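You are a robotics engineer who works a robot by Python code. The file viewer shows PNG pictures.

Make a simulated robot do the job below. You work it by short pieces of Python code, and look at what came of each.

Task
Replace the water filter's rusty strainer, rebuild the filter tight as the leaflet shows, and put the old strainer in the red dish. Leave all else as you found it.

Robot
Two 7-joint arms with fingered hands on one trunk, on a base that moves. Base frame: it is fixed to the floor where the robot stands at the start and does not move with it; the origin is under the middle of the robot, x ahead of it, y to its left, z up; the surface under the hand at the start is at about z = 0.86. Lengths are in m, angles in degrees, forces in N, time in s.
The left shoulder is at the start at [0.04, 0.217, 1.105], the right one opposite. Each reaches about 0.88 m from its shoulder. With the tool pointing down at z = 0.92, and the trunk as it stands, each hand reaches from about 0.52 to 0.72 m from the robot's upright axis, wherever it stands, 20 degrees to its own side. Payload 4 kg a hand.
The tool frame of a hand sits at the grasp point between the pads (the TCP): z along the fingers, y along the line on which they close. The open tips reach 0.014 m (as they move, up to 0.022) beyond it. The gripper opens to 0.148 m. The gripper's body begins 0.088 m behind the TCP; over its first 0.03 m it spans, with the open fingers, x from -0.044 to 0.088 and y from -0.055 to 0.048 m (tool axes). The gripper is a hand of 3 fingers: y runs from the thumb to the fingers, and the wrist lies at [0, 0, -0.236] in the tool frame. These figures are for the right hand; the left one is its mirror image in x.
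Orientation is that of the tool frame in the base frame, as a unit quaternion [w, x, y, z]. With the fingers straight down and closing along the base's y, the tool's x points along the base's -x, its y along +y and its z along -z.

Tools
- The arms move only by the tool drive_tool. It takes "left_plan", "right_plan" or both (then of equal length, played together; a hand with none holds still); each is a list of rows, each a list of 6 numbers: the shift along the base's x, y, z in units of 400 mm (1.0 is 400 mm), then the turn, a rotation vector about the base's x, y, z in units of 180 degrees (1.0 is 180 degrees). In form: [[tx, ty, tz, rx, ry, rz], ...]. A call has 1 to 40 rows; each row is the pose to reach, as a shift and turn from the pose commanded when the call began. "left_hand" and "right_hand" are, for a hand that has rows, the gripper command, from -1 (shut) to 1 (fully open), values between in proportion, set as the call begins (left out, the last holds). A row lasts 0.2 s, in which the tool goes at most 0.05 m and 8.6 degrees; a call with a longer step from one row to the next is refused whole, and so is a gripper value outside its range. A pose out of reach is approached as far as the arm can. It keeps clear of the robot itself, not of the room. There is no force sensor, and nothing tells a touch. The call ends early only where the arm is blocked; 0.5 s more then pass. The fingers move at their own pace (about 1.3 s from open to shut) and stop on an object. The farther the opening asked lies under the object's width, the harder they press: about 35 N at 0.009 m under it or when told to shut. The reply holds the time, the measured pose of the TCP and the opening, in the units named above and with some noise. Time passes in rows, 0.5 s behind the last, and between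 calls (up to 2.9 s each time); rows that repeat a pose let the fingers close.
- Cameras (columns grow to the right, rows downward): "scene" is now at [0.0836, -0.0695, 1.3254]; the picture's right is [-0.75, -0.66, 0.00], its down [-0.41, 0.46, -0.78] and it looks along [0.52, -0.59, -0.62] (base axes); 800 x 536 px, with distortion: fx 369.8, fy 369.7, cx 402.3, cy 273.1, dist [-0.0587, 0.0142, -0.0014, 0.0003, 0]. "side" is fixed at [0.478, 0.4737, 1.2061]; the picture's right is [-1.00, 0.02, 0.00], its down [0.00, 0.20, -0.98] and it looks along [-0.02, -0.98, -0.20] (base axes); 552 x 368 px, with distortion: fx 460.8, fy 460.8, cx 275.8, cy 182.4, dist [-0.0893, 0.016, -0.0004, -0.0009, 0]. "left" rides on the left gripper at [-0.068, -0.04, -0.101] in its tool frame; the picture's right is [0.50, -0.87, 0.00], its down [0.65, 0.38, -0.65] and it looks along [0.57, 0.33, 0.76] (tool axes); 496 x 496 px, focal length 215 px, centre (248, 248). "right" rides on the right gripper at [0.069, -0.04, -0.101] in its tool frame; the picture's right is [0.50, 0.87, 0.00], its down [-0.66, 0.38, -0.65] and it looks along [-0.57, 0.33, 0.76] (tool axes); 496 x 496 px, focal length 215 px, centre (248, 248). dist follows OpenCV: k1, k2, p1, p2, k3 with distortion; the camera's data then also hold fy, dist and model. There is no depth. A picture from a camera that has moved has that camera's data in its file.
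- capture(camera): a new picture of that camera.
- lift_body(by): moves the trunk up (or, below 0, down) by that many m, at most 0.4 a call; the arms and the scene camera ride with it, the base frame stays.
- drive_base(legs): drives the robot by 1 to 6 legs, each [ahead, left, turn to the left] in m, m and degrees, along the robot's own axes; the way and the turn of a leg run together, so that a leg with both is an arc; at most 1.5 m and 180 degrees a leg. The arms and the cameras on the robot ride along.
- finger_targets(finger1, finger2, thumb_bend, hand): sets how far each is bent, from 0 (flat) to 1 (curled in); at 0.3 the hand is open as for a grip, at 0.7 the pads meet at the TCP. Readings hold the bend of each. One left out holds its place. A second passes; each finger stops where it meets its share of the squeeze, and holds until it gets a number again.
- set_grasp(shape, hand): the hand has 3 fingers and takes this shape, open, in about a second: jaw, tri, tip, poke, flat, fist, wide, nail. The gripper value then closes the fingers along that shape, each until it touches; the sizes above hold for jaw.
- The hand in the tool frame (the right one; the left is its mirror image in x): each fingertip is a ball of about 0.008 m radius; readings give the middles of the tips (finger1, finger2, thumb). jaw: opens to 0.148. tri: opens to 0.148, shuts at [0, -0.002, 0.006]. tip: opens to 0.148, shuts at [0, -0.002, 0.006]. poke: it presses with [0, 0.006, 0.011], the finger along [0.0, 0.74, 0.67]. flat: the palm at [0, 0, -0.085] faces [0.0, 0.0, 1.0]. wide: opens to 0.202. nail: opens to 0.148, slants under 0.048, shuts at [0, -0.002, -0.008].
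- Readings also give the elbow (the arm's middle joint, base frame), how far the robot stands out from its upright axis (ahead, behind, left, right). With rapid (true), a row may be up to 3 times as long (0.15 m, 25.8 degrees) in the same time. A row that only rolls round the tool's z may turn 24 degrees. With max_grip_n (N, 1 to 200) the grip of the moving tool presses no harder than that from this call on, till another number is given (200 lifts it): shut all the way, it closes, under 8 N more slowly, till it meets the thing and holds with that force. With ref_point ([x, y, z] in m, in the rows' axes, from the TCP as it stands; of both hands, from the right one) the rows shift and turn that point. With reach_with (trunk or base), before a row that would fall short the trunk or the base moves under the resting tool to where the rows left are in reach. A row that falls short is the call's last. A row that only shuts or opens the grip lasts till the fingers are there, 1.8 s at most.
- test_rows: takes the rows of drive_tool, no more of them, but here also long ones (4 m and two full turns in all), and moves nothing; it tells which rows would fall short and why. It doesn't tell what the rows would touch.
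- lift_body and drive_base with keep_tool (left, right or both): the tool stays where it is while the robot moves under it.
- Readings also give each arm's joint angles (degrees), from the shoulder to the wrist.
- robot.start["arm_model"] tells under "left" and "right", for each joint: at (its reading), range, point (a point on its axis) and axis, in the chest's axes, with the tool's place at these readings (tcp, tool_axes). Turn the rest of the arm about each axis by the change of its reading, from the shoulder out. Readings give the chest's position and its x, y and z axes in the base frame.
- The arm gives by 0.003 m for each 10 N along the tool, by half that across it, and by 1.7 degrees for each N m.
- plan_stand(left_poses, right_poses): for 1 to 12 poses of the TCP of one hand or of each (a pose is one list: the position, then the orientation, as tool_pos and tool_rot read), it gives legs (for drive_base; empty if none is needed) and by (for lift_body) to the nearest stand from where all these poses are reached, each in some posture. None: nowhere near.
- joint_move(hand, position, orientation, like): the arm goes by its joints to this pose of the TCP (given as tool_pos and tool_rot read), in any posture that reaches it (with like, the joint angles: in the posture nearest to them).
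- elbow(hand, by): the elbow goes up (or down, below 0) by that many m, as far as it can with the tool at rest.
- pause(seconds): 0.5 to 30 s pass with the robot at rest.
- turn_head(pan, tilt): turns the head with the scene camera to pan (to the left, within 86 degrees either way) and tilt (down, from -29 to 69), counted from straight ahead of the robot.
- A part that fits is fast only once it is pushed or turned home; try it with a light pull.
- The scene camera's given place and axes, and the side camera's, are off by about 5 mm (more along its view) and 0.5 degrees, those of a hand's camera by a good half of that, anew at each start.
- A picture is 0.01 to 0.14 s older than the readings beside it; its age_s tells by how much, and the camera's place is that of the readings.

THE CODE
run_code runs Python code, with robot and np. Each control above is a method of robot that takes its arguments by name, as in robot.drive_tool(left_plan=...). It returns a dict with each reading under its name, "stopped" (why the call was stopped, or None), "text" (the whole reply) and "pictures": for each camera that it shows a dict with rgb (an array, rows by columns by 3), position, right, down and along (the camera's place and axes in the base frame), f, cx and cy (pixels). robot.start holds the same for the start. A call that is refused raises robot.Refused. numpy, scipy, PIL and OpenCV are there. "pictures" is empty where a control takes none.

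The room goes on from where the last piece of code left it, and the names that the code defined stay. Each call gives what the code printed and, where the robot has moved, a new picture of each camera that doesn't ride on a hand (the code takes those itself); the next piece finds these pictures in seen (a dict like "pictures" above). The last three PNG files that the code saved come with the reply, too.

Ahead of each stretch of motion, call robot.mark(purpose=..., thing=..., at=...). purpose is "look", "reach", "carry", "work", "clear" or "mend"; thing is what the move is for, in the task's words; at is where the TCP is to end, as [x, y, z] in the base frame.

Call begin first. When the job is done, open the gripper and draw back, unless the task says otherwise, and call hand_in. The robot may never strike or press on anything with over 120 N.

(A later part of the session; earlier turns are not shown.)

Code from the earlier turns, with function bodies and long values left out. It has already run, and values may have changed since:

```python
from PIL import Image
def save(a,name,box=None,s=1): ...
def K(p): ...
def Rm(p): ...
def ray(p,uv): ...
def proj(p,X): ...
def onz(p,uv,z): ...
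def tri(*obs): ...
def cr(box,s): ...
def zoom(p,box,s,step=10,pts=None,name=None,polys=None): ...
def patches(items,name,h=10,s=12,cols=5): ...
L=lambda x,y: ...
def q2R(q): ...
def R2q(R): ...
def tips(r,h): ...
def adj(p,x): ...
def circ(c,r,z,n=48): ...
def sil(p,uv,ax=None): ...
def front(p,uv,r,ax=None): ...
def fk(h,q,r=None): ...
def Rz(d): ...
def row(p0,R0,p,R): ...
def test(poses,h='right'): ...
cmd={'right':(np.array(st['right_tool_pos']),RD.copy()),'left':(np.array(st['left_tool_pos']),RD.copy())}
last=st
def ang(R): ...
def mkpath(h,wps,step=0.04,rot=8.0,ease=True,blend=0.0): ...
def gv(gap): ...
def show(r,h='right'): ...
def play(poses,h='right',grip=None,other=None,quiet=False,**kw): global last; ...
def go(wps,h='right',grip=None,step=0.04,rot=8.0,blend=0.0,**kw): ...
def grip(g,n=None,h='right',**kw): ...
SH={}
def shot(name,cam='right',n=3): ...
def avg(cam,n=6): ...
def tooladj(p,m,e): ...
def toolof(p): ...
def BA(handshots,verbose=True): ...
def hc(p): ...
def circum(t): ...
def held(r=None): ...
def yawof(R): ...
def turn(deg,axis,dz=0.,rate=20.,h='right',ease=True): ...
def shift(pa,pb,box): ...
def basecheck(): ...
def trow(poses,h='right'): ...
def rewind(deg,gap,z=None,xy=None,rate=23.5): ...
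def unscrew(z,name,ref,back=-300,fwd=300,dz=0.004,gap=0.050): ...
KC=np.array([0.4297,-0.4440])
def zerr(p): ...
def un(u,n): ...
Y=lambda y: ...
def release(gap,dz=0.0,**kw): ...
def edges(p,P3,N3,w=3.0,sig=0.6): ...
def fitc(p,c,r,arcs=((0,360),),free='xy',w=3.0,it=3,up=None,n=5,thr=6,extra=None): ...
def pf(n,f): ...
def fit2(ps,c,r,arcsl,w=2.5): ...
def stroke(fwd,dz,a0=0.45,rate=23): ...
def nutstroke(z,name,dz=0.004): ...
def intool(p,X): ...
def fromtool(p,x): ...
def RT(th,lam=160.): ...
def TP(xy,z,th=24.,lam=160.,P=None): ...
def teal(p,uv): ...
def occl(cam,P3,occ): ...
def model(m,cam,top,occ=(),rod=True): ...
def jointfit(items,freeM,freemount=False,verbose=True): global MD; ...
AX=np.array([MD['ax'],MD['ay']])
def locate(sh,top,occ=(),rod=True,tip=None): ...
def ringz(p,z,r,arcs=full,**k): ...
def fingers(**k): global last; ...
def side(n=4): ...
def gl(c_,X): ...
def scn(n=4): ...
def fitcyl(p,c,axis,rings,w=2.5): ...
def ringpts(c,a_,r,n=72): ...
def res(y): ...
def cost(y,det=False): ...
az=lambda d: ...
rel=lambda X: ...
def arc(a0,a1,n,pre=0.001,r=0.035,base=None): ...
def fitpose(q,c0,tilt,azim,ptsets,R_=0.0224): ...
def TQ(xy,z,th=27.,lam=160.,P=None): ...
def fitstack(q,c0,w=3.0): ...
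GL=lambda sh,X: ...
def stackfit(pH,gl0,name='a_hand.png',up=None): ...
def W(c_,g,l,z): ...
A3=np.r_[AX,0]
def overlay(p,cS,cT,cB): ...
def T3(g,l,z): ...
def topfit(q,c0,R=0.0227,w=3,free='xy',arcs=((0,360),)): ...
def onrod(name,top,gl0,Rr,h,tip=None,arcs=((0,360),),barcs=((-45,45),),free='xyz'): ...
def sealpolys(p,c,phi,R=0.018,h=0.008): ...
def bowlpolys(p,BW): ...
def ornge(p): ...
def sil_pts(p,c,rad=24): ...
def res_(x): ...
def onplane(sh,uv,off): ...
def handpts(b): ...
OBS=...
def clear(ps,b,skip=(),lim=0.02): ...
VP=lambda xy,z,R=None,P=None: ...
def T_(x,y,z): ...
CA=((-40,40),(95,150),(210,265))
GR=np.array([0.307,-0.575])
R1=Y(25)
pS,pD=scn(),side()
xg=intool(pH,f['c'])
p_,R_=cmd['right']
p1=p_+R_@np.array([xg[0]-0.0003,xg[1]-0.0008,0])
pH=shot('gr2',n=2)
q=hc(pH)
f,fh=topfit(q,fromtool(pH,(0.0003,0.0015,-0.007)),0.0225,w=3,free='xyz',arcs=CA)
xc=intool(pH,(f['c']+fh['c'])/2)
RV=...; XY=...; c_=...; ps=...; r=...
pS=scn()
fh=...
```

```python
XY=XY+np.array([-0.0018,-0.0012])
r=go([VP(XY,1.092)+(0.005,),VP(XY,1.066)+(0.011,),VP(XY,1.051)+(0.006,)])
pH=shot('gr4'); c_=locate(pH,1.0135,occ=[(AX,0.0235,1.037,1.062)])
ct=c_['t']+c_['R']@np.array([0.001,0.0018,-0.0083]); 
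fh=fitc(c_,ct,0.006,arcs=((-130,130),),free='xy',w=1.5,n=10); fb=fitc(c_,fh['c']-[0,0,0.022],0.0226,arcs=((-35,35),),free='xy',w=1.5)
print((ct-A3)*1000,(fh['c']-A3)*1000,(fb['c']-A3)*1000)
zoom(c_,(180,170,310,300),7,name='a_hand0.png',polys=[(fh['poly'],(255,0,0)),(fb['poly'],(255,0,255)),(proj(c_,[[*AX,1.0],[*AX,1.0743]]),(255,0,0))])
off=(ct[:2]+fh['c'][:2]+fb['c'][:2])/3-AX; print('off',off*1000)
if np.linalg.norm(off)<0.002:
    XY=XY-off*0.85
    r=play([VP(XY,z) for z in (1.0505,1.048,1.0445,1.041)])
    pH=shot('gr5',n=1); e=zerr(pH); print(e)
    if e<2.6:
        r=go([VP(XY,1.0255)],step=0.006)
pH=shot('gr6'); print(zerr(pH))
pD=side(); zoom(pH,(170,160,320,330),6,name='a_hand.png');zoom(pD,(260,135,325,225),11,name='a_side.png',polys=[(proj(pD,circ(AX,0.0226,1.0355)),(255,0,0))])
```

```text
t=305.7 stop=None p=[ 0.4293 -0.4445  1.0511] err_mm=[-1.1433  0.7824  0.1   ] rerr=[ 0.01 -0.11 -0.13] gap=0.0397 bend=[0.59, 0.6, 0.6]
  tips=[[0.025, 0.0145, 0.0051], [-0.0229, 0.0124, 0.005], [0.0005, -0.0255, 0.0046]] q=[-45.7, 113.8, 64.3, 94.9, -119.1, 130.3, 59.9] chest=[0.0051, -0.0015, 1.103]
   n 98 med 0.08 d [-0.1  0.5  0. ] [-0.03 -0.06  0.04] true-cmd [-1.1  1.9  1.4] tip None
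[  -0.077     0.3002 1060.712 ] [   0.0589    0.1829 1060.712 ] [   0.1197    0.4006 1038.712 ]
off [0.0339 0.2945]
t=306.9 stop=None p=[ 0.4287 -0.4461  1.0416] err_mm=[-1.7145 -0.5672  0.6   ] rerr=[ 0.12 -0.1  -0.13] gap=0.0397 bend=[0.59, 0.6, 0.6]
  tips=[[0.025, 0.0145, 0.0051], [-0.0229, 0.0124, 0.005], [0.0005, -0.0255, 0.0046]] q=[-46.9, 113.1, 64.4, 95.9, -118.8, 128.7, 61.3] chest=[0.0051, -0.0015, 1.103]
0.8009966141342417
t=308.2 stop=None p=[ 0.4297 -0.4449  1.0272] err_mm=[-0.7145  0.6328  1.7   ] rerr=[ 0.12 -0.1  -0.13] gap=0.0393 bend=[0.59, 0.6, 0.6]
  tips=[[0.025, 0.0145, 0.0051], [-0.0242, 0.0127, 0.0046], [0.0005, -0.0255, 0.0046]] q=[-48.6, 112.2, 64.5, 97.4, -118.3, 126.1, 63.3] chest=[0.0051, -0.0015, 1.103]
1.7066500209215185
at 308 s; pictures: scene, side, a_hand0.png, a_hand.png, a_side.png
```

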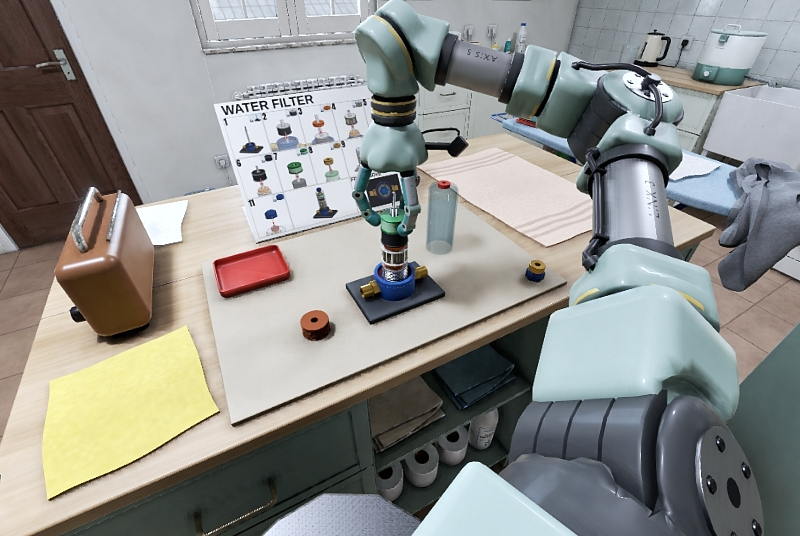

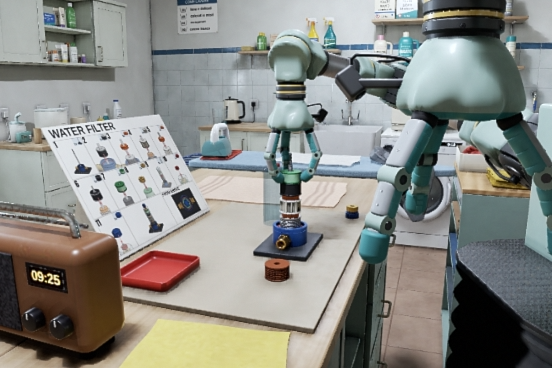

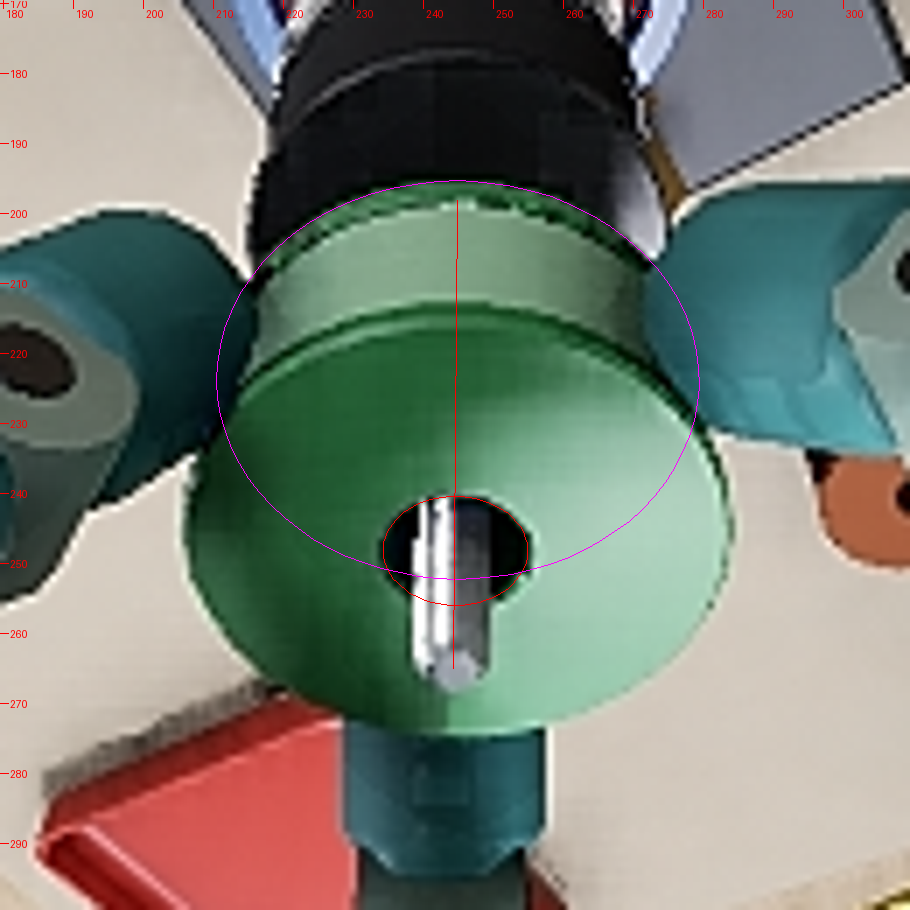

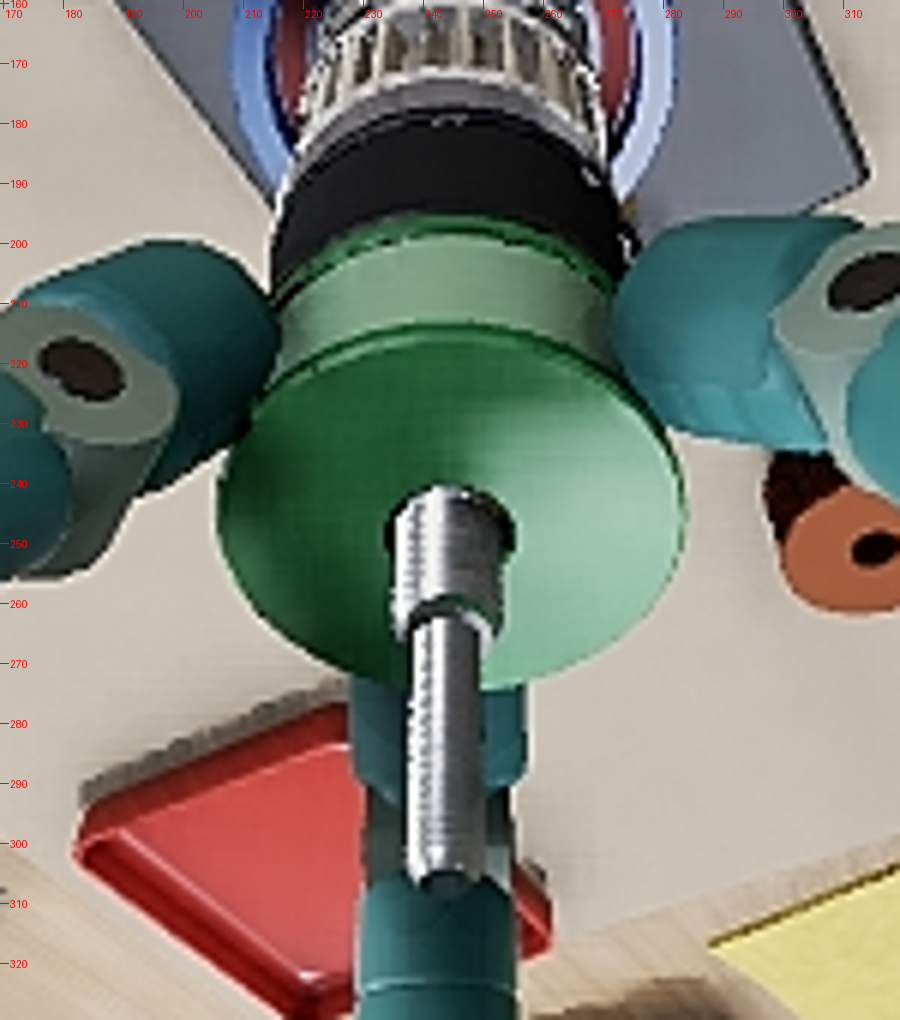

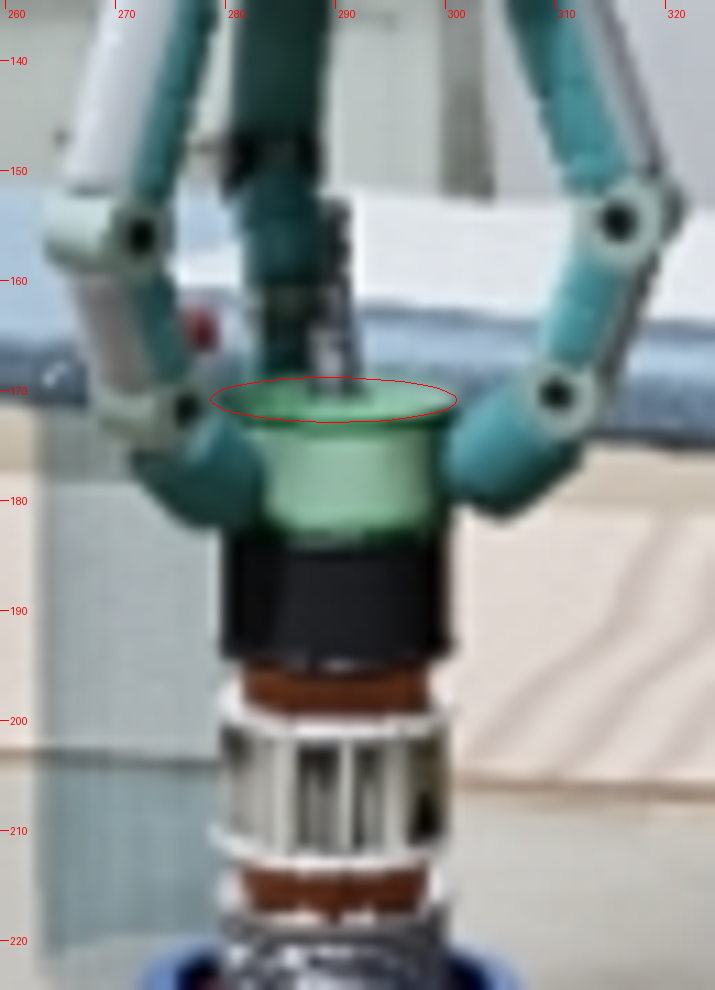

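```python
for k_ in ['n1','n2','n3','n4','n5','n6','n7','n8o','n8','n9o','n9','n10o','n10','n11o','n11','np','np2','k1','k2','k3','k4','k5','k6','k7','k8','k9','k10','k11','k12','kp','kp2']:
    s_=SH[k_]; p_,R_=s_['cmd']; print(k_,s_['r']['t'],p_,round(np.degrees(np.arctan2(-R_[1,0],-R_[0,0]))),'gap',s_['r']['right_finger_gap'],'z read',s_['r']['right_tool_pos'][2],round(toolof(s_)[0][2],4),s_['r']['right_joint angles'], s_['r'].get("right joints allow a turn about the tool's z of"))
ims=[Image.fromarray(SH[k_]['rgb']).crop((184,180,304,320)).resize((480,560),Image.LANCZOS) for k_ in ['n2','n3','n7','n9','n10','n11o','n11','np']]
o=Image.new('RGB',(480*4,1120))
for i,im in enumerate(ims): o.paste(im,((i%4)*480,(i//4)*560))
o.save('a_old.png')
```

```text
n1 77.6 [ 0.4297 -0.444   1.09  ] -82 gap 0.0813 z read 1.0911 1.0915 [-39.1, 117.3, 59.9, 91.1, -117.6, 133.7, 148.0] [40.0, -320.0]
n2 79.0 [ 0.4297 -0.444   1.0505] -82 gap 0.0468 z read 1.0514 1.0518 [-44.8, 114.0, 63.0, 95.6, -117.9, 129.0, 153.1] [20.0, -330.0]
n3 80.7 [ 0.4297 -0.444   1.0505] -82 gap 0.0238 z read 1.0538 1.0553 [-44.6, 114.1, 63.0, 95.3, -117.9, 129.1, 152.7] [20.0, -330.0]
n4 82.1 [ 0.4297 -0.444   1.0505] -60 gap 0.0232 z read 1.054 1.0565 [-42.0, 114.6, 59.2, 95.2, -115.4, 126.8, 132.0] [40.0, -300.0]
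n5 83.9 [ 0.4297 -0.444   1.0462] -88 gap 0.0514 z read 1.0463 1.0472 [-45.3, 113.8, 62.9, 95.8, -117.8, 128.5, 159.4] [20.0, -330.0]
n6 85.8 [ 0.4297 -0.444   1.0462] -88 gap 0.0224 z read 1.0467 1.0467 [-45.3, 113.8, 62.9, 95.8, -117.7, 128.5, 159.4] [20.0, -330.0]
n7 89.6 [ 0.4297 -0.444   1.0497] -125 gap 0.0216 z read 1.0488 1.0494 [-28.7, 119.6, 37.2, 96.2, -100.3, 111.3, -158.2] [340.0, -10.0]
n8o 93.5 [ 0.4297 -0.444   1.046 ] -88 gap 0.0444 z read 1.0467 1.0476 [-45.3, 113.8, 63.0, 95.9, -117.9, 128.7, 159.4] [20.0, -330.0]
n8 99.2 [ 0.4297 -0.444   1.05  ] -125 gap 0.0259 z read 1.0471 1.0475 [-29.2, 119.8, 37.3, 96.0, -100.3, 111.4, -158.2] [340.0, -10.0]
n9o 103.1 [ 0.4297 -0.444   1.0468] -88 gap 0.0443 z read 1.0481 1.0475 [-45.3, 113.6, 63.0, 96.0, -118.0, 128.7, 159.7] [20.0, -330.0]
n9 108.3 [ 0.4297 -0.444   1.0508] -125 gap 0.0241 z read 1.049 1.0485 [-28.7, 120.1, 36.7, 96.0, -99.9, 111.2, -158.1] [340.0, -10.0]
n10o 112.2 [ 0.4297 -0.444   1.0475] -88 gap 0.0436 z read 1.0472 1.0483 [-44.9, 113.8, 62.7, 96.0, -117.6, 128.5, 159.6] [20.0, -330.0]
n10 117.8 [ 0.4297 -0.444   1.0515] -125 gap 0.0251 z read 1.0499 1.0489 [-28.3, 120.1, 36.5, 96.3, -99.9, 111.2, -158.2] [350.0, -10.0]
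n11o 121.7 [ 0.4297 -0.444   1.0486] -88 gap 0.0451 z read 1.0494 1.0509 [-44.5, 114.0, 62.2, 95.5, -117.4, 128.6, 159.3] [20.0, -330.0]
n11 127.4 [ 0.4297 -0.444   1.0526] -125 gap 0.0273 z read 1.053 1.0546 [-28.3, 120.9, 36.3, 94.9, -99.4, 111.8, -159.2] [350.0, -10.0]
np 132.7 [ 0.2597 -0.659   0.8984] 90 gap 0.0272 z read 0.8993 0.9013 [65.1, 104.2, -66.6, 92.7, -118.7, 108.0, -44.9] [220.0, -130.0]
np2 134.2 [ 0.2597 -0.659   0.8994] 90 gap 0.0561 z read 0.9012 0.9 [65.1, 104.3, -66.6, 92.9, -118.7, 108.0, -44.9] [220.0, -130.0]
k1 4.3 [ 0.4305 -0.4428  1.125 ] -100 gap 0.0743 z read 1.1255 1.1255 [-20.7, 129.8, 28.8, 86.2, -92.0, 115.6, 166.5] [0.0, -330.0]
k2 5.7 [ 0.43   -0.4428  1.077 ] -100 gap 0.0551 z read 1.0777 1.0779 [-29.3, 120.9, 41.7, 92.8, -103.2, 118.6, 172.6] [0.0, -340.0]
k3 7.3 [ 0.43   -0.4428  1.077 ] -100 gap 0.0294 z read 1.077 1.0767 [-29.4, 120.9, 41.7, 92.8, -103.2, 118.5, 172.6] [0.0, -340.0]
k4 8.7 [ 0.4297 -0.4428  1.077 ] -84 gap 0.0297 z read 1.0771 1.0777 [-28.6, 121.5, 40.0, 92.6, -101.8, 117.4, 156.9] [20.0, -330.0]
k5 11.2 [ 0.4291 -0.4446  1.0785] 60 gap 0.0305 z read 1.0773 1.0779 [-24.8, 123.6, 33.3, 92.4, -96.6, 112.9, 12.9] [160.0, -180.0]
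k6 13.7 [ 0.4304 -0.4435  1.0815] -130 gap 0.0307 z read 1.0787 1.0785 [-23.1, 125.4, 29.5, 92.6, -93.2, 109.5, -156.5] [330.0, -10.0]
k7 17.5 [ 0.4297 -0.4435  1.0785] -70 gap 0.0503 z read 1.0793 1.0805 [-27.7, 121.7, 39.1, 92.4, -101.3, 117.0, 142.8] [30.0, -310.0]
k8 22.9 [ 0.4301 -0.4437  1.0813] -130 gap 0.03 z read 1.0787 1.0803 [-23.3, 125.5, 29.9, 92.6, -93.5, 109.9, -156.5] [330.0, -10.0]
k9 23.9 [ 0.4301 -0.4437  1.0838] -130 gap 0.0299 z read 1.0809 1.0809 [-23.3, 125.6, 29.8, 92.3, -93.4, 110.1, -156.9] [330.0, -10.0]
k10 34.1 [ 0.4299 -0.4439  1.0837] -130 gap 0.0316 z read 1.0794 1.0807 [-22.9, 125.5, 29.7, 92.3, -93.5, 110.4, -157.0] [330.0, -10.0]
k11 43.7 [ 0.4297 -0.444   1.085 ] -130 gap 0.0307 z read 1.0819 1.0822 [-22.7, 125.9, 29.2, 92.2, -92.8, 109.9, -157.3] [330.0, -10.0]
k12 52.2 [ 0.4297 -0.444   1.086 ] -130 gap 0.0306 z read 1.0873 1.0876 [-22.6, 126.0, 29.3, 91.4, -92.9, 110.5, -157.8] [330.0, -10.0]
kp 57.0 [ 0.2604 -0.6594  0.885 ] 90 gap 0.0307 z read 0.8875 0.8881 [56.2, 105.3, -63.3, 93.2, -112.9, 100.2, -41.2] [220.0, -130.0]
kp2 57.9 [ 0.2604 -0.6594  0.8865] 90 gap 0.0492 z read 0.8875 0.888 [56.1, 105.2, -63.1, 93.1, -113.0, 100.4, -41.3] [220.0, -130.0]
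at 308 s; pictures: a_old.png
```

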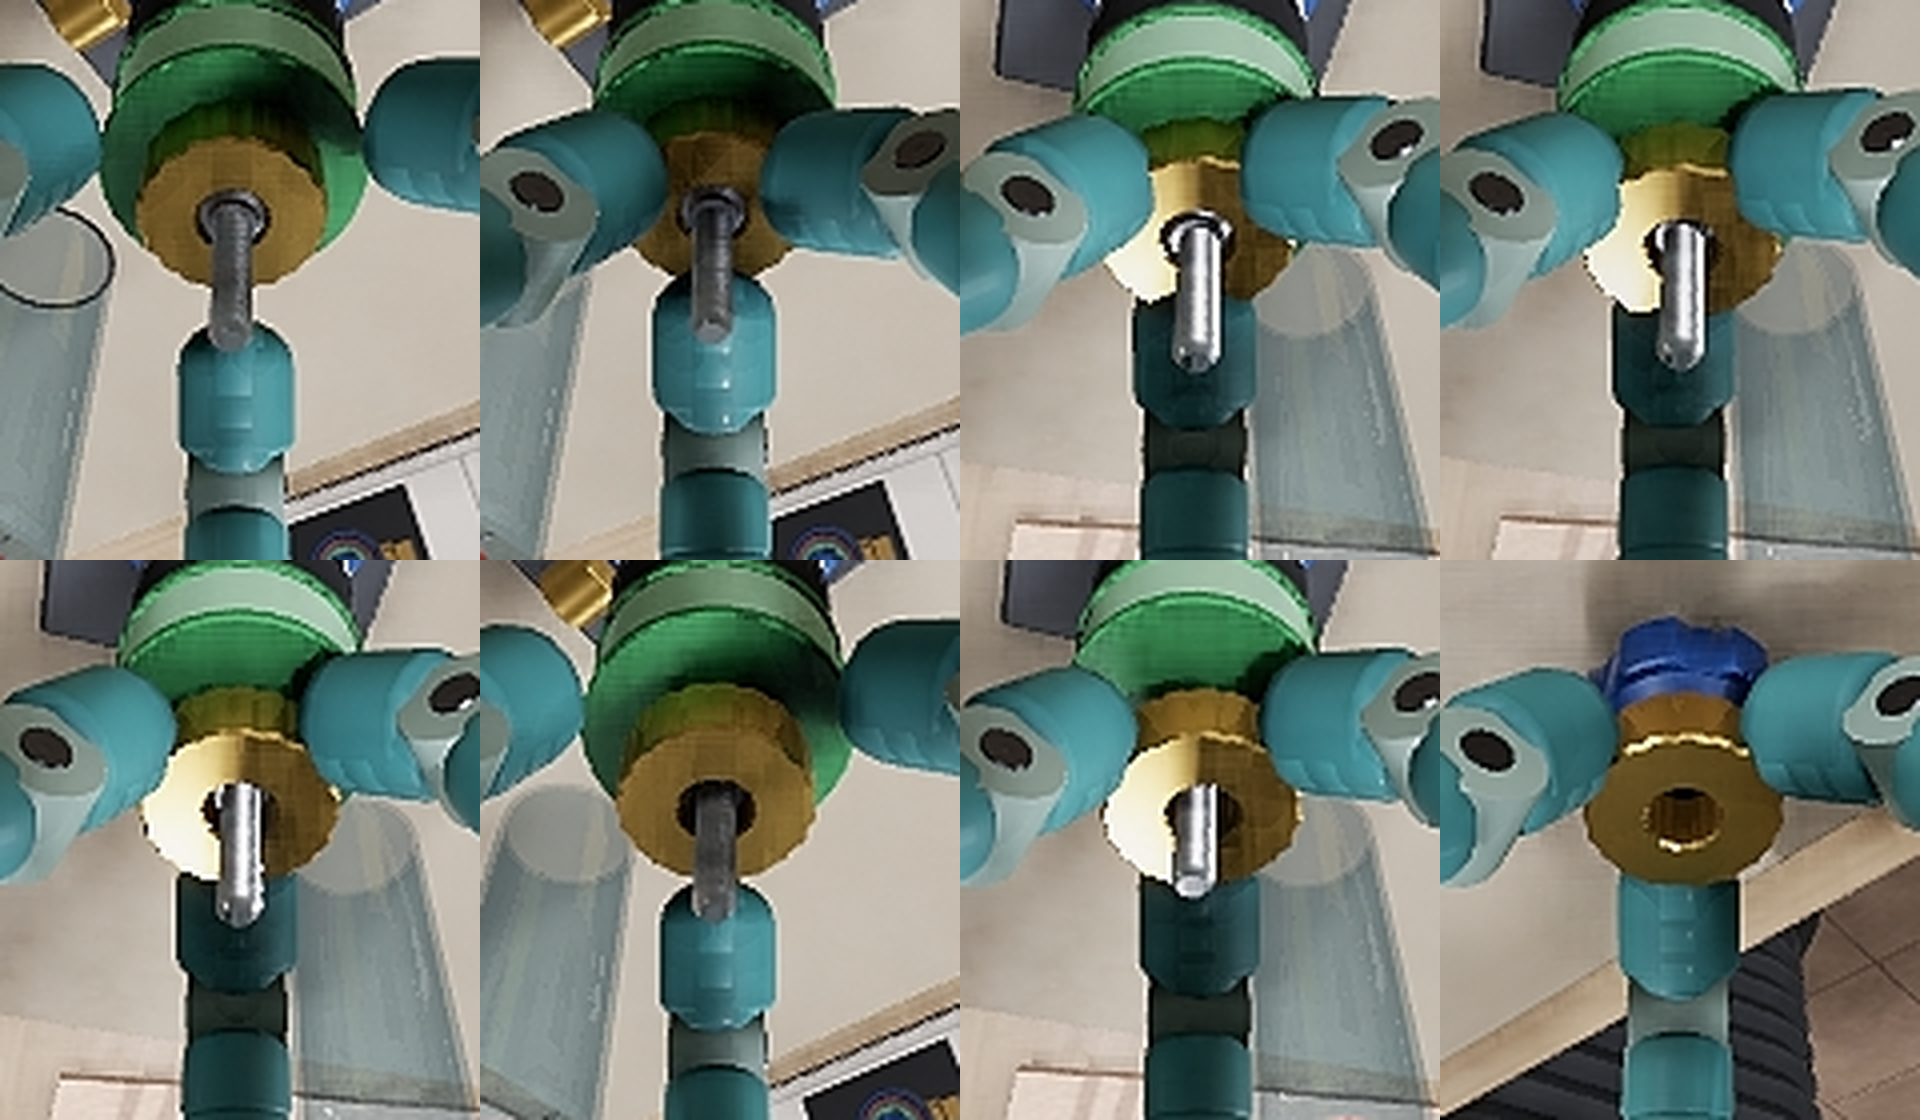

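```python
OBS['stack']=(AX,0.023,0.92,1.0355); OBS.pop('green')
NU=np.array([0.2597,-0.659]); R1=Y(110); p_=cmd['right'][0]
wp=[(np.r_[p_[:2]+az(160)[:2]*0.002,1.053],RV,0.018),(np.r_[p_[:2]+az(168)[:2]*0.06,1.06],RV),(np.array([0.33,-0.48,1.04]),Y(26)),(np.r_[NU+[0.004,0.012],0.945],Y(100)),(np.r_[NU,0.926],R1,0.02)]
ps=mkpath('right',wp,step=0.035,rot=8.2,blend=0.7)
print(len(ps),clear(ps,(0.55,)*3),trow(ps+[(np.r_[NU,0.90],R1)]+[(np.array([0.30,-0.60,1.02]),Y(160)),(np.array([0.38,-0.50,1.095]),Y(200)),(np.r_[KC,1.09],Y(230))])[:300])
```

```text
17 {'rod': (np.float64(10.9), 2, 'f2'), 'stack': (np.float64(1.0), 0, 'f1'), 'nut': (np.float64(18.3), 16, 'f2')} right hand would fall short: row 20, 21 (row 20: joint 6, 7 at its end (1 is at the shoulder); short by 0.012 m and 23.0 degrees; another posture of the arm reaches the last pose; with reach_with the robot looks for a place from which the rows are in reach)
right fingertips at the last pose, as now
at 308 s; pictures: scene, side
```

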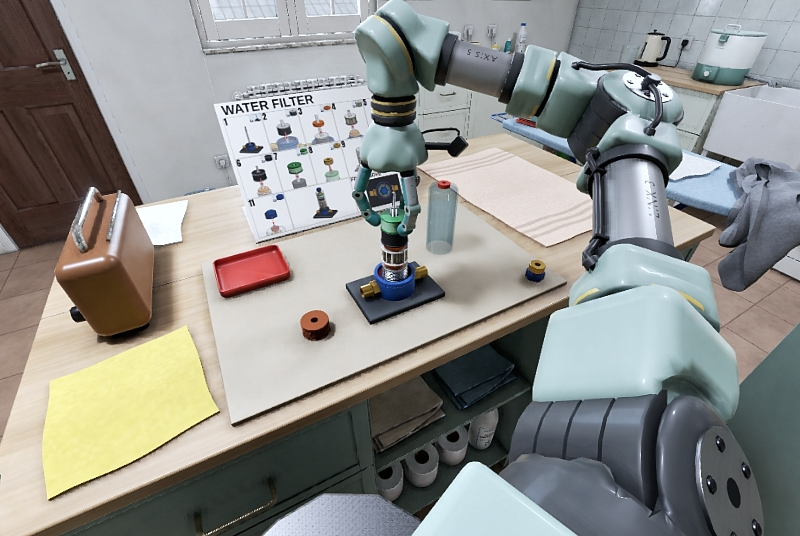

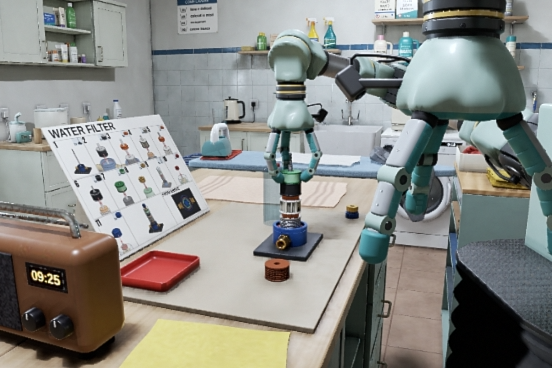

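```python
robot.mark(purpose='clear',thing='green cap',at=[0.37,-0.43,1.06])
r=release(0.064,dz=0.001)
ps=mkpath('right',wp,step=0.035,rot=8.2,blend=0.7)
robot.mark(purpose='reach',thing='brass nut',at=[*NU,0.90])
r=play(ps)
pH=shot('nu1'); q=hc(pH); pS,pD=scn(),side()
c0=np.r_[NU+[-0.001,0.001],0.903]
f=fitc(q,c0,0.0145,w=5,free='xy'); f=fitc(q,f['c'],0.0145,w=2,free='xyz'); fh=fitc(q,f['c'],0.0055,w=2,n=10); print(f['c'],fh['c'],f['med'],intool(pH,f['c'])*1000)
zoom(q,(190,150,300,260),8,name='a_hand.png',polys=[(f['poly'],(255,0,0)),(fh['poly'],(255,0,0)),(proj(q,circ(f['c'],0.0145,f['c'][2]-0.012)),(0,255,0))])
zoom(pD,(262,145,322,245),10,name='a_side.png',polys=[(proj(pD,circ(AX,0.0226,1.0355)),(255,255,0))])
print(trow(mkpath('right',[(np.r_[NU,0.90],R1),(np.array([0.28,-0.63,1.0]),Y(150)),(np.array([0.38,-0.50,1.095]),Y(200)),(np.r_[KC,1.09],Y(228))]))[:300])
```

```text
t=313.6 stop=None p=[ 0.2583 -0.6581  0.926 ] err_mm=[-1.4  0.9  0. ] rerr=[ 0.09 -0.07 -0.21] gap=0.064 bend=[0.53, 0.53, 0.53]
  tips=[[0.0356, 0.0192, 0.0064], [-0.0343, 0.0197, 0.0064], [0.0006, -0.0398, 0.0067]] q=[-56.7, 77.7, 77.2, 92.1, -151.3, 141.4, -85.3] chest=[0.0026, -0.001, 1.1034]
[ 0.2571 -0.6597  0.9055] [ 0.2571 -0.6596  0.9055] 0.2502072396281686 [ 2.3864  1.2003 21.1839]
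right hand would fall short: row 7, 8, 9, 10, 11, 12, 13, 14, 15, 16 (row 7: joint 1, 5, 6 at its end (1 is at the shoulder); short by 0.015 m and 4.0 degrees; another posture of the arm reaches the last pose; with reach_with the robot looks for a place from which the rows are in reach)
right finger
at 314 s; pictures: scene, side, a_hand.png, a_side.png
```

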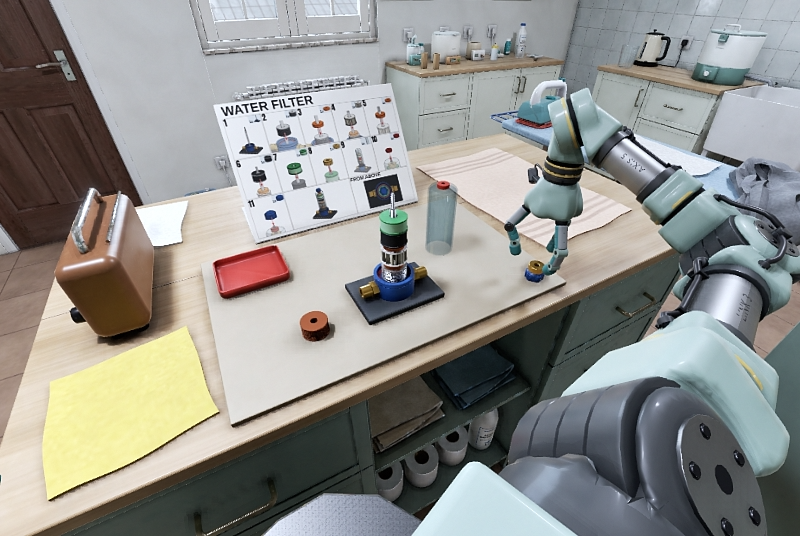

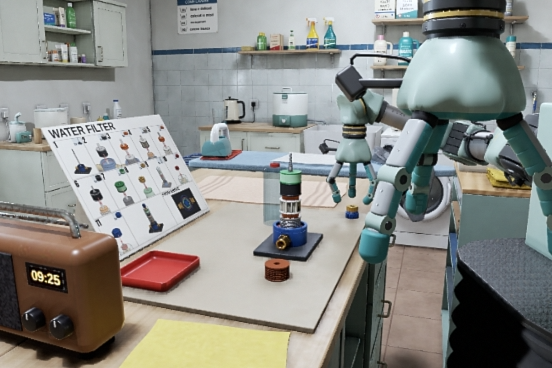

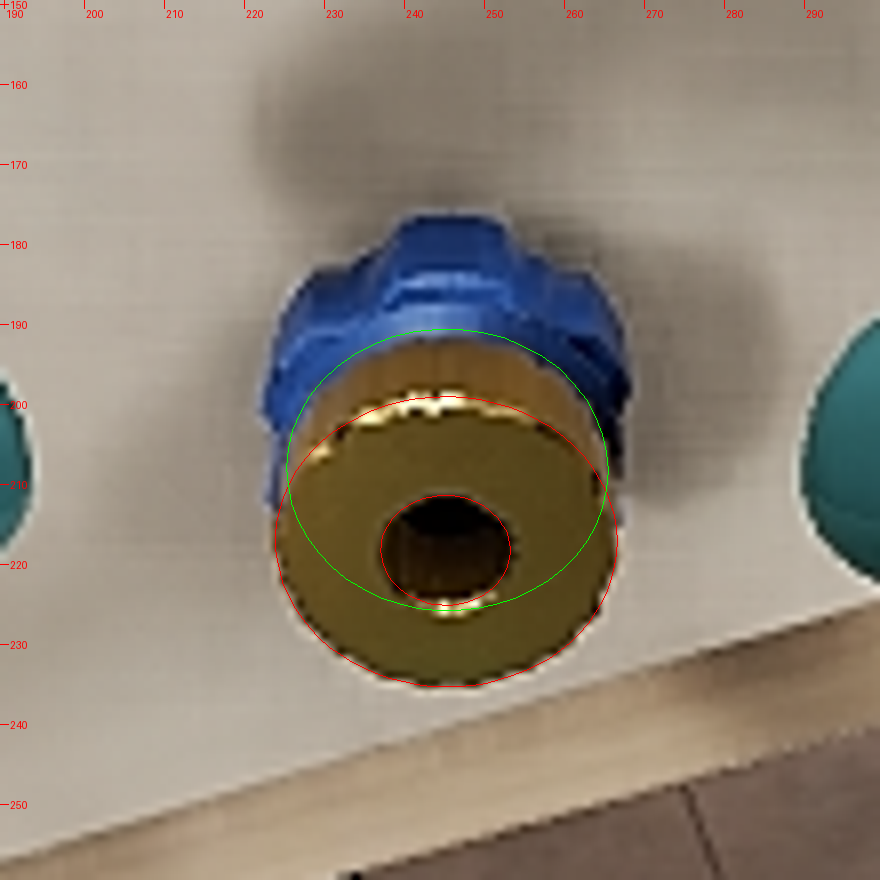

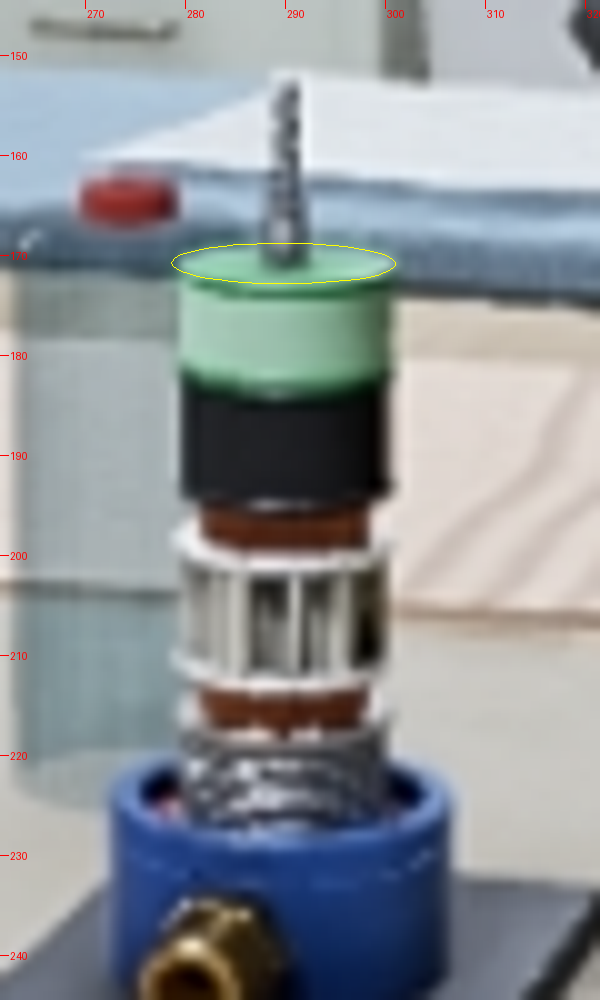

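```python
p1=np.r_[NU+(R1@np.array([0.0005,0.0013,0]))[:2],0.8993]
for wps in ([(np.r_[p1[:2],0.918],R1,0.012),(np.array([0.32,-0.55,0.96]),Y(145)),(np.array([0.36,-0.48,1.07]),Y(185)),(np.array([0.39,-0.46,1.097]),Y(205)),(np.r_[KC,1.092],Y(228))],
            [(np.r_[p1[:2],0.918],R1,0.012),(np.array([0.35,-0.57,0.98]),Y(145)),(np.array([0.385,-0.51,1.08]),Y(190)),(np.r_[KC,1.094],Y(228))]):
    ps=[(p1,R1)]+mkpath('right',[(p1,R1)]+wps,step=0.036,rot=8.3,blend=0.8)[1:]
    print(len(ps),clear(ps[:-3],(0.64,)*3,skip=('nut',)),trow(ps)[:260])
```

```text
19 {'rod': (np.float64(10.4), 15, 'f1'), 'mat': (np.float64(13.0), 0, 'f1')} every row is in reach
right fingertips at the last pose, as now bent (base frame): [[0.466, -0.432, 1.086], [0.42, -0.483, 1.086], [0.399, -0.417, 1.086]]
19 {'rod': (np.float64(18.0), 15, 'f1'), 'mat': (np.float64(13.0), 0, 'f1')} every row is in reach
right fingertips at the last pose, as now bent (base frame): [[0.466, -0.432, 1.088], [0.42, -0.483, 1.088], [0.399, -0.417, 1.088]]
at 314 s; pictures: scene, side
```

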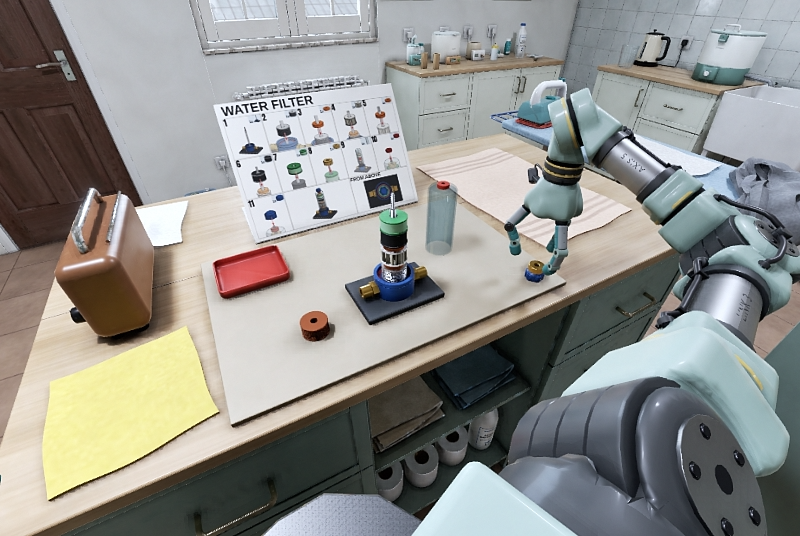

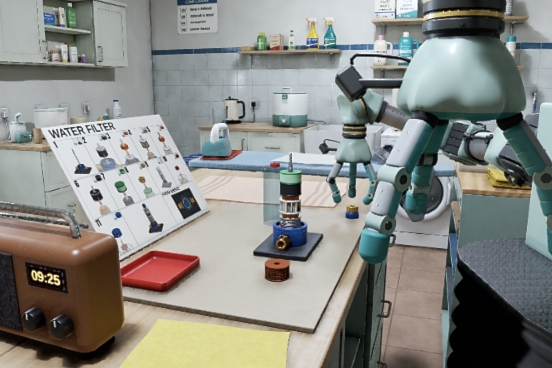

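```python
r=go([(np.r_[p1[:2],0.915],R1),(p1,R1)],step=0.010,blend=0.4,grip=gv(0.048))
r=grip(-1,n=16)
pH=shot('nu2',n=2); q=hc(pH)
NA=((-35,35),(100,150),(210,260))
def nutfit(q,c0,free='xyz'):
    f=fitc(q,c0,0.0147,arcs=NA,w=2.5,free=free); fh=fitc(q,f['c'],0.0055,w=2,n=10); return f,fh
f,fh=nutfit(q,fromtool(pH,(0.0003,0.001,-0.003))); print(intool(pH,f['c'])*1000,intool(pH,fh['c'])*1000,f['med'])
zoom(q,(190,180,300,290),8,name='a_hand0.png',polys=[(f['poly'],(255,0,0)),(fh['poly'],(255,0,0))])
if 0.021<r['right_finger_gap']<0.030:
    robot.mark(purpose='carry',thing='brass nut',at=[*KC,1.048])
    r=go([(p1+[0,0,0.004],R1,0.005),(p1+[0.001,0.002,0.016],R1,0.010)])
    pH=shot('nu3'); q=hc(pH)
    f,fh=nutfit(q,fromtool(pH,(0.0003,0.001,-0.003))); print(intool(pH,f['c'])*1000,intool(pH,fh['c'])*1000,f['med'])
    zoom(q,(190,180,300,290),8,name='a_hand.png',polys=[(f['poly'],(255,0,0)),(fh['poly'],(255,0,0))])
    zoom(side(),(330,185,375,230),18,name='a_side.png')
```

```text
t=314.9 stop=None p=[ 0.256  -0.6596  0.8999] err_mm=[-2.6494  0.3145  0.6   ] rerr=[ 0.09 -0.07 -0.3 ] gap=0.0467 bend=[0.57, 0.57, 0.57]
  tips=[[0.0264, 0.0157, 0.0065], [-0.0281, 0.0158, 0.0064], [-0.0001, -0.032, 0.0061]] q=[-51.2, 75.6, 69.6, 93.0, -150.3, 137.1, -82.6] chest=[0.0025, -0.0015, 1.1057]
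t=316.5 stop=None p=[ 0.2557 -0.6598  0.8989] err_mm=[-2.9494  0.1145 -0.4   ] rerr=[ 0.09 -0.07 -0.3 ] gap=0.0247 bend=[0.64, 0.64, 0.63]
  tips=[[0.016, 0.0097, 0.0054], [-0.0164, 0.01, 0.0055], [0.0003, -0.02, 0.0059]] q=[-51.1, 75.6, 69.4, 92.8, -150.2, 136.8, -82.5] chest=[0.0026, -0.0015, 1.1057]
[-0.6404  0.1859 -3.4665] [-0.1846 -0.3486 -3.4647] 0.18625662253868963
t=317.9 stop=None p=[ 0.2576 -0.6578  0.9152] err_mm=[-2.0494  0.1145 -0.1   ] rerr=[ 0.12 -0.23 -0.3 ] gap=0.0248 bend=[0.64, 0.64, 0.63]
  tips=[[0.016, 0.0097, 0.0054], [-0.0164, 0.01, 0.0055], [0.0003, -0.02, 0.0059]] q=[-52.9, 76.6, 72.9, 93.0, -151.7, 140.3, -84.3] chest=[0.0026, -0.0016, 1.1057]
[-0.9307  0.5082 -2.9486] [-0.8247 -0.1686 -2.9453] 0.17441030930363477
at 318 s; pictures: scene, side, a_hand0.png, a_hand.png, a_side.png
```

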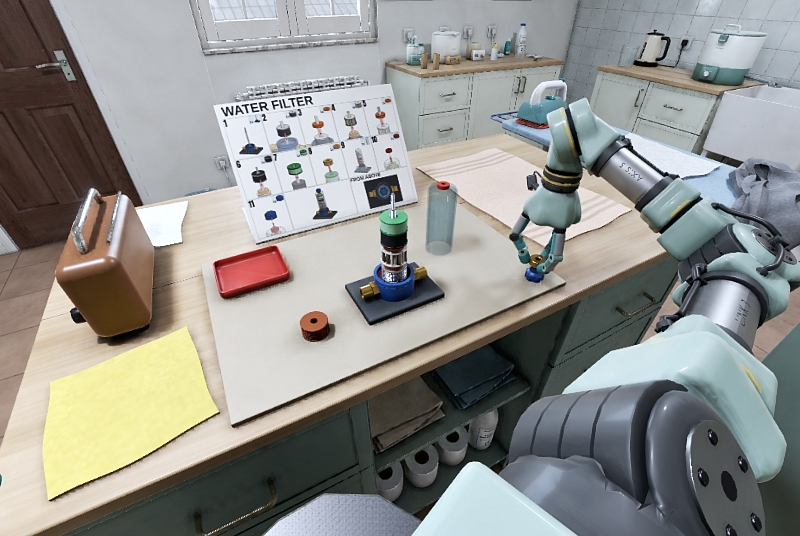

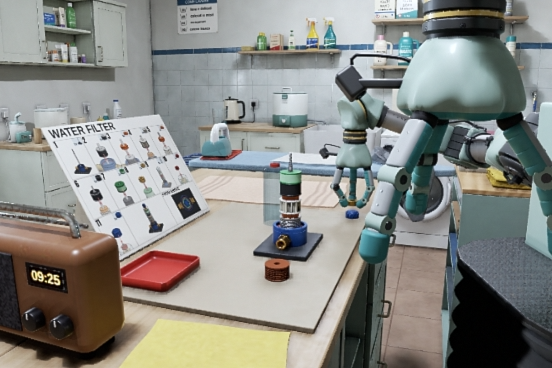

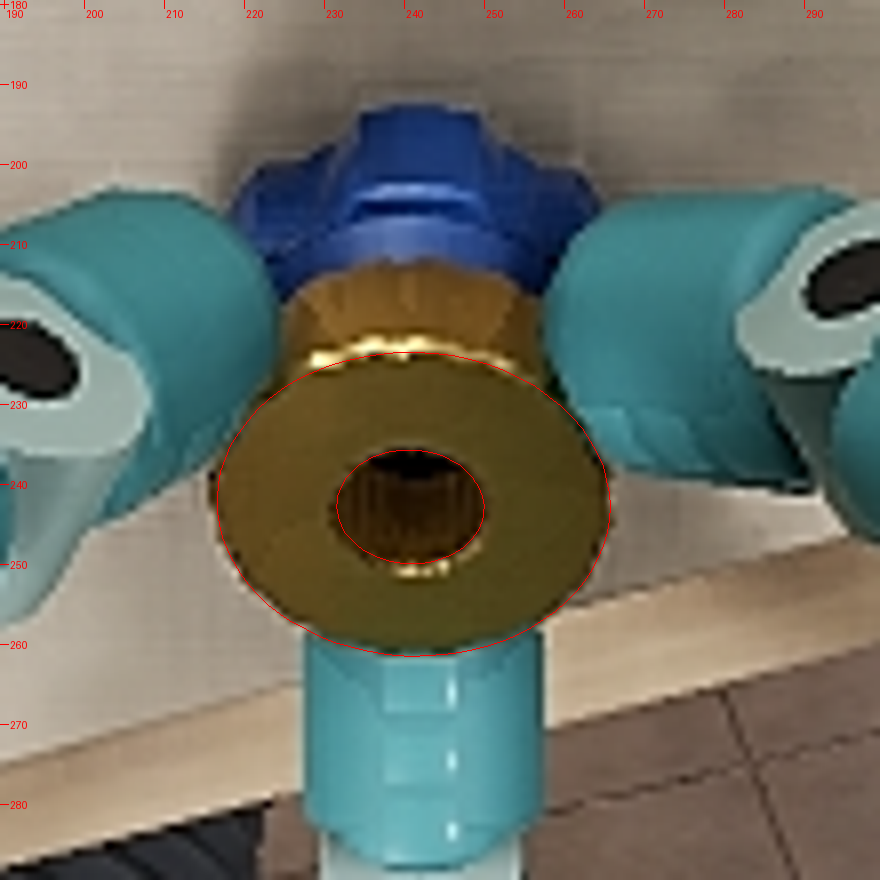

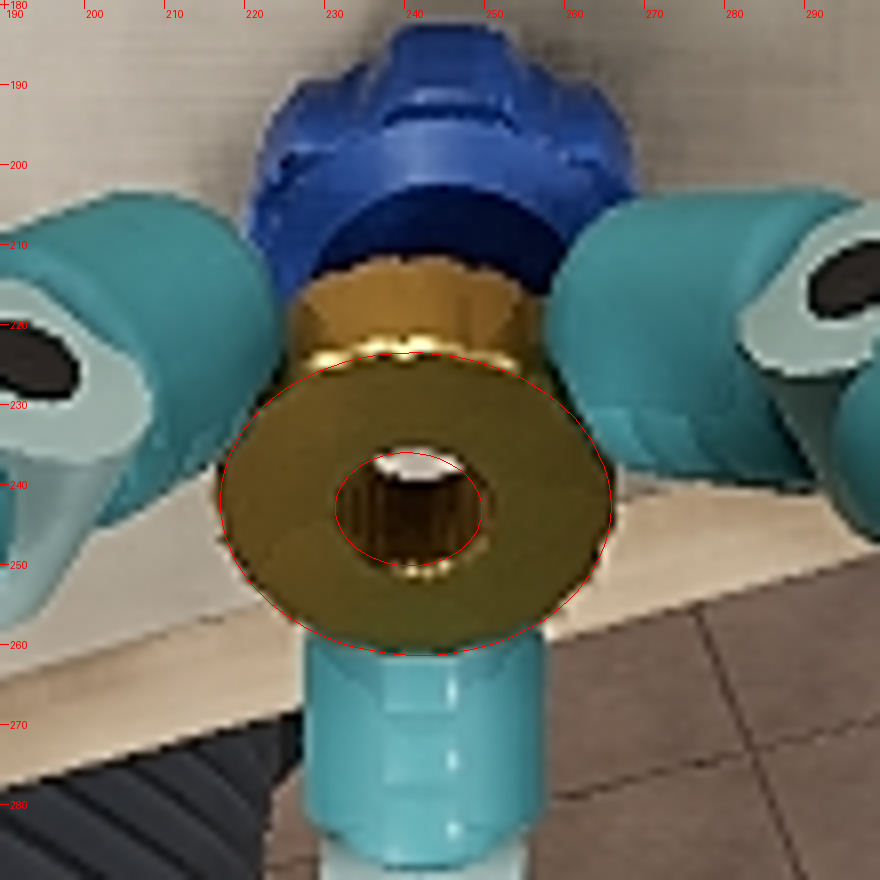

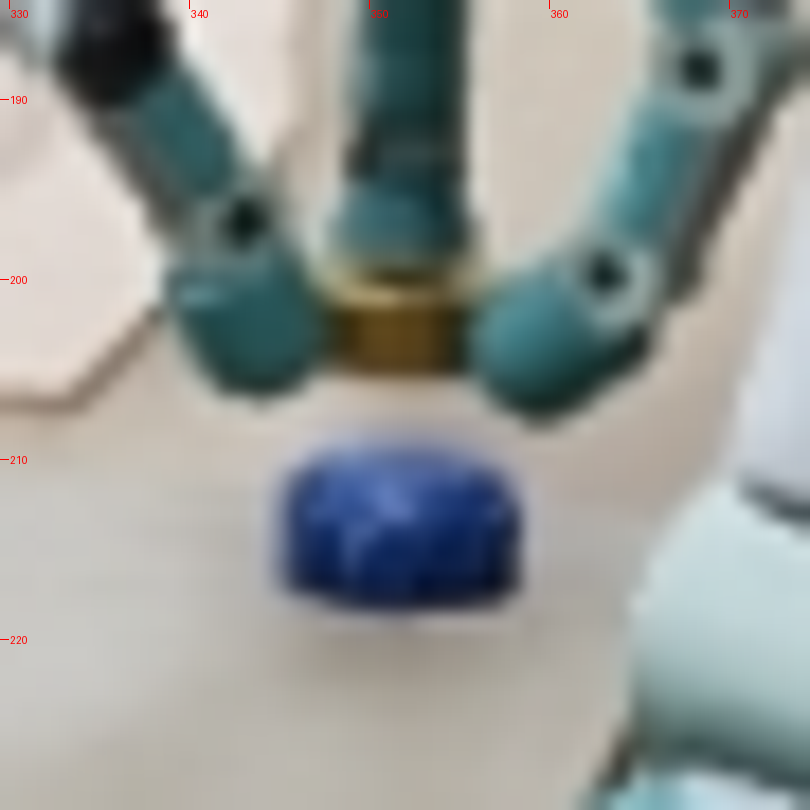

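```python
PV=np.array([-0.0007,0.0002,0]); RV=Y(228); XY=AX+np.array([0.0010,-0.0018])
ps=mkpath('right',[(np.array([0.345,-0.575,0.975]),Y(148)),(np.array([0.385,-0.51,1.085]),Y(192)),VP(XY,1.093)],step=0.036,rot=8.3,blend=0.8)
tr=trow(ps); print(len(ps),clear(ps[:-2],(0.64,)*3,skip=('nut',)),tr[:60])
if tr.startswith('every'):
    r=play(ps)
    c_,cT,cB=onrod('nu4',1.0355,T_(-0.7,0.2,-3.0),0.0147,0.012,arcs=NA,barcs=((-30,30),),free='xy')
    print(last["right joints allow a turn about the tool's z of"])
```

```text
16 {'rod': (np.float64(9.7), 13, 'f1')} every row is in reach
right fingertips at the last pose, as 
t=321.5 stop=None p=[ 0.4267 -0.4442  1.0941] err_mm=[-2.7654 -0.9583  1.1   ] rerr=[ 0.3  -0.12 -0.1 ] gap=0.025 bend=[0.64, 0.64, 0.63]
  tips=[[0.017, 0.01, 0.0047], [-0.0163, 0.0101, 0.005], [0.0003, -0.02, 0.0059]] q=[-36.8, 117.9, 56.4, 90.6, -114.9, 131.5, -161.4] chest=[0.0031, -0.0012, 1.1059]
zerr 0.9
   n 79 med 0.16 d [-0.3  0.6  0.1] [ 0.04 -0.01 -0.12] true-cmd [-3.  -0.5  0.7] tip None
top [  -1.7629   -2.1873 1096.7222] 0.25 hole [  -1.6191   -2.2013 1096.7222] bottom [  -1.5293   -2.0133 1084.7222] 0.19 in tool [ 0.2  0.5 -3. ]
[350.0, -10.0]
at 321 s; pictures: scene, side, a_hand.png, a_side.png, a_scene.png
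```

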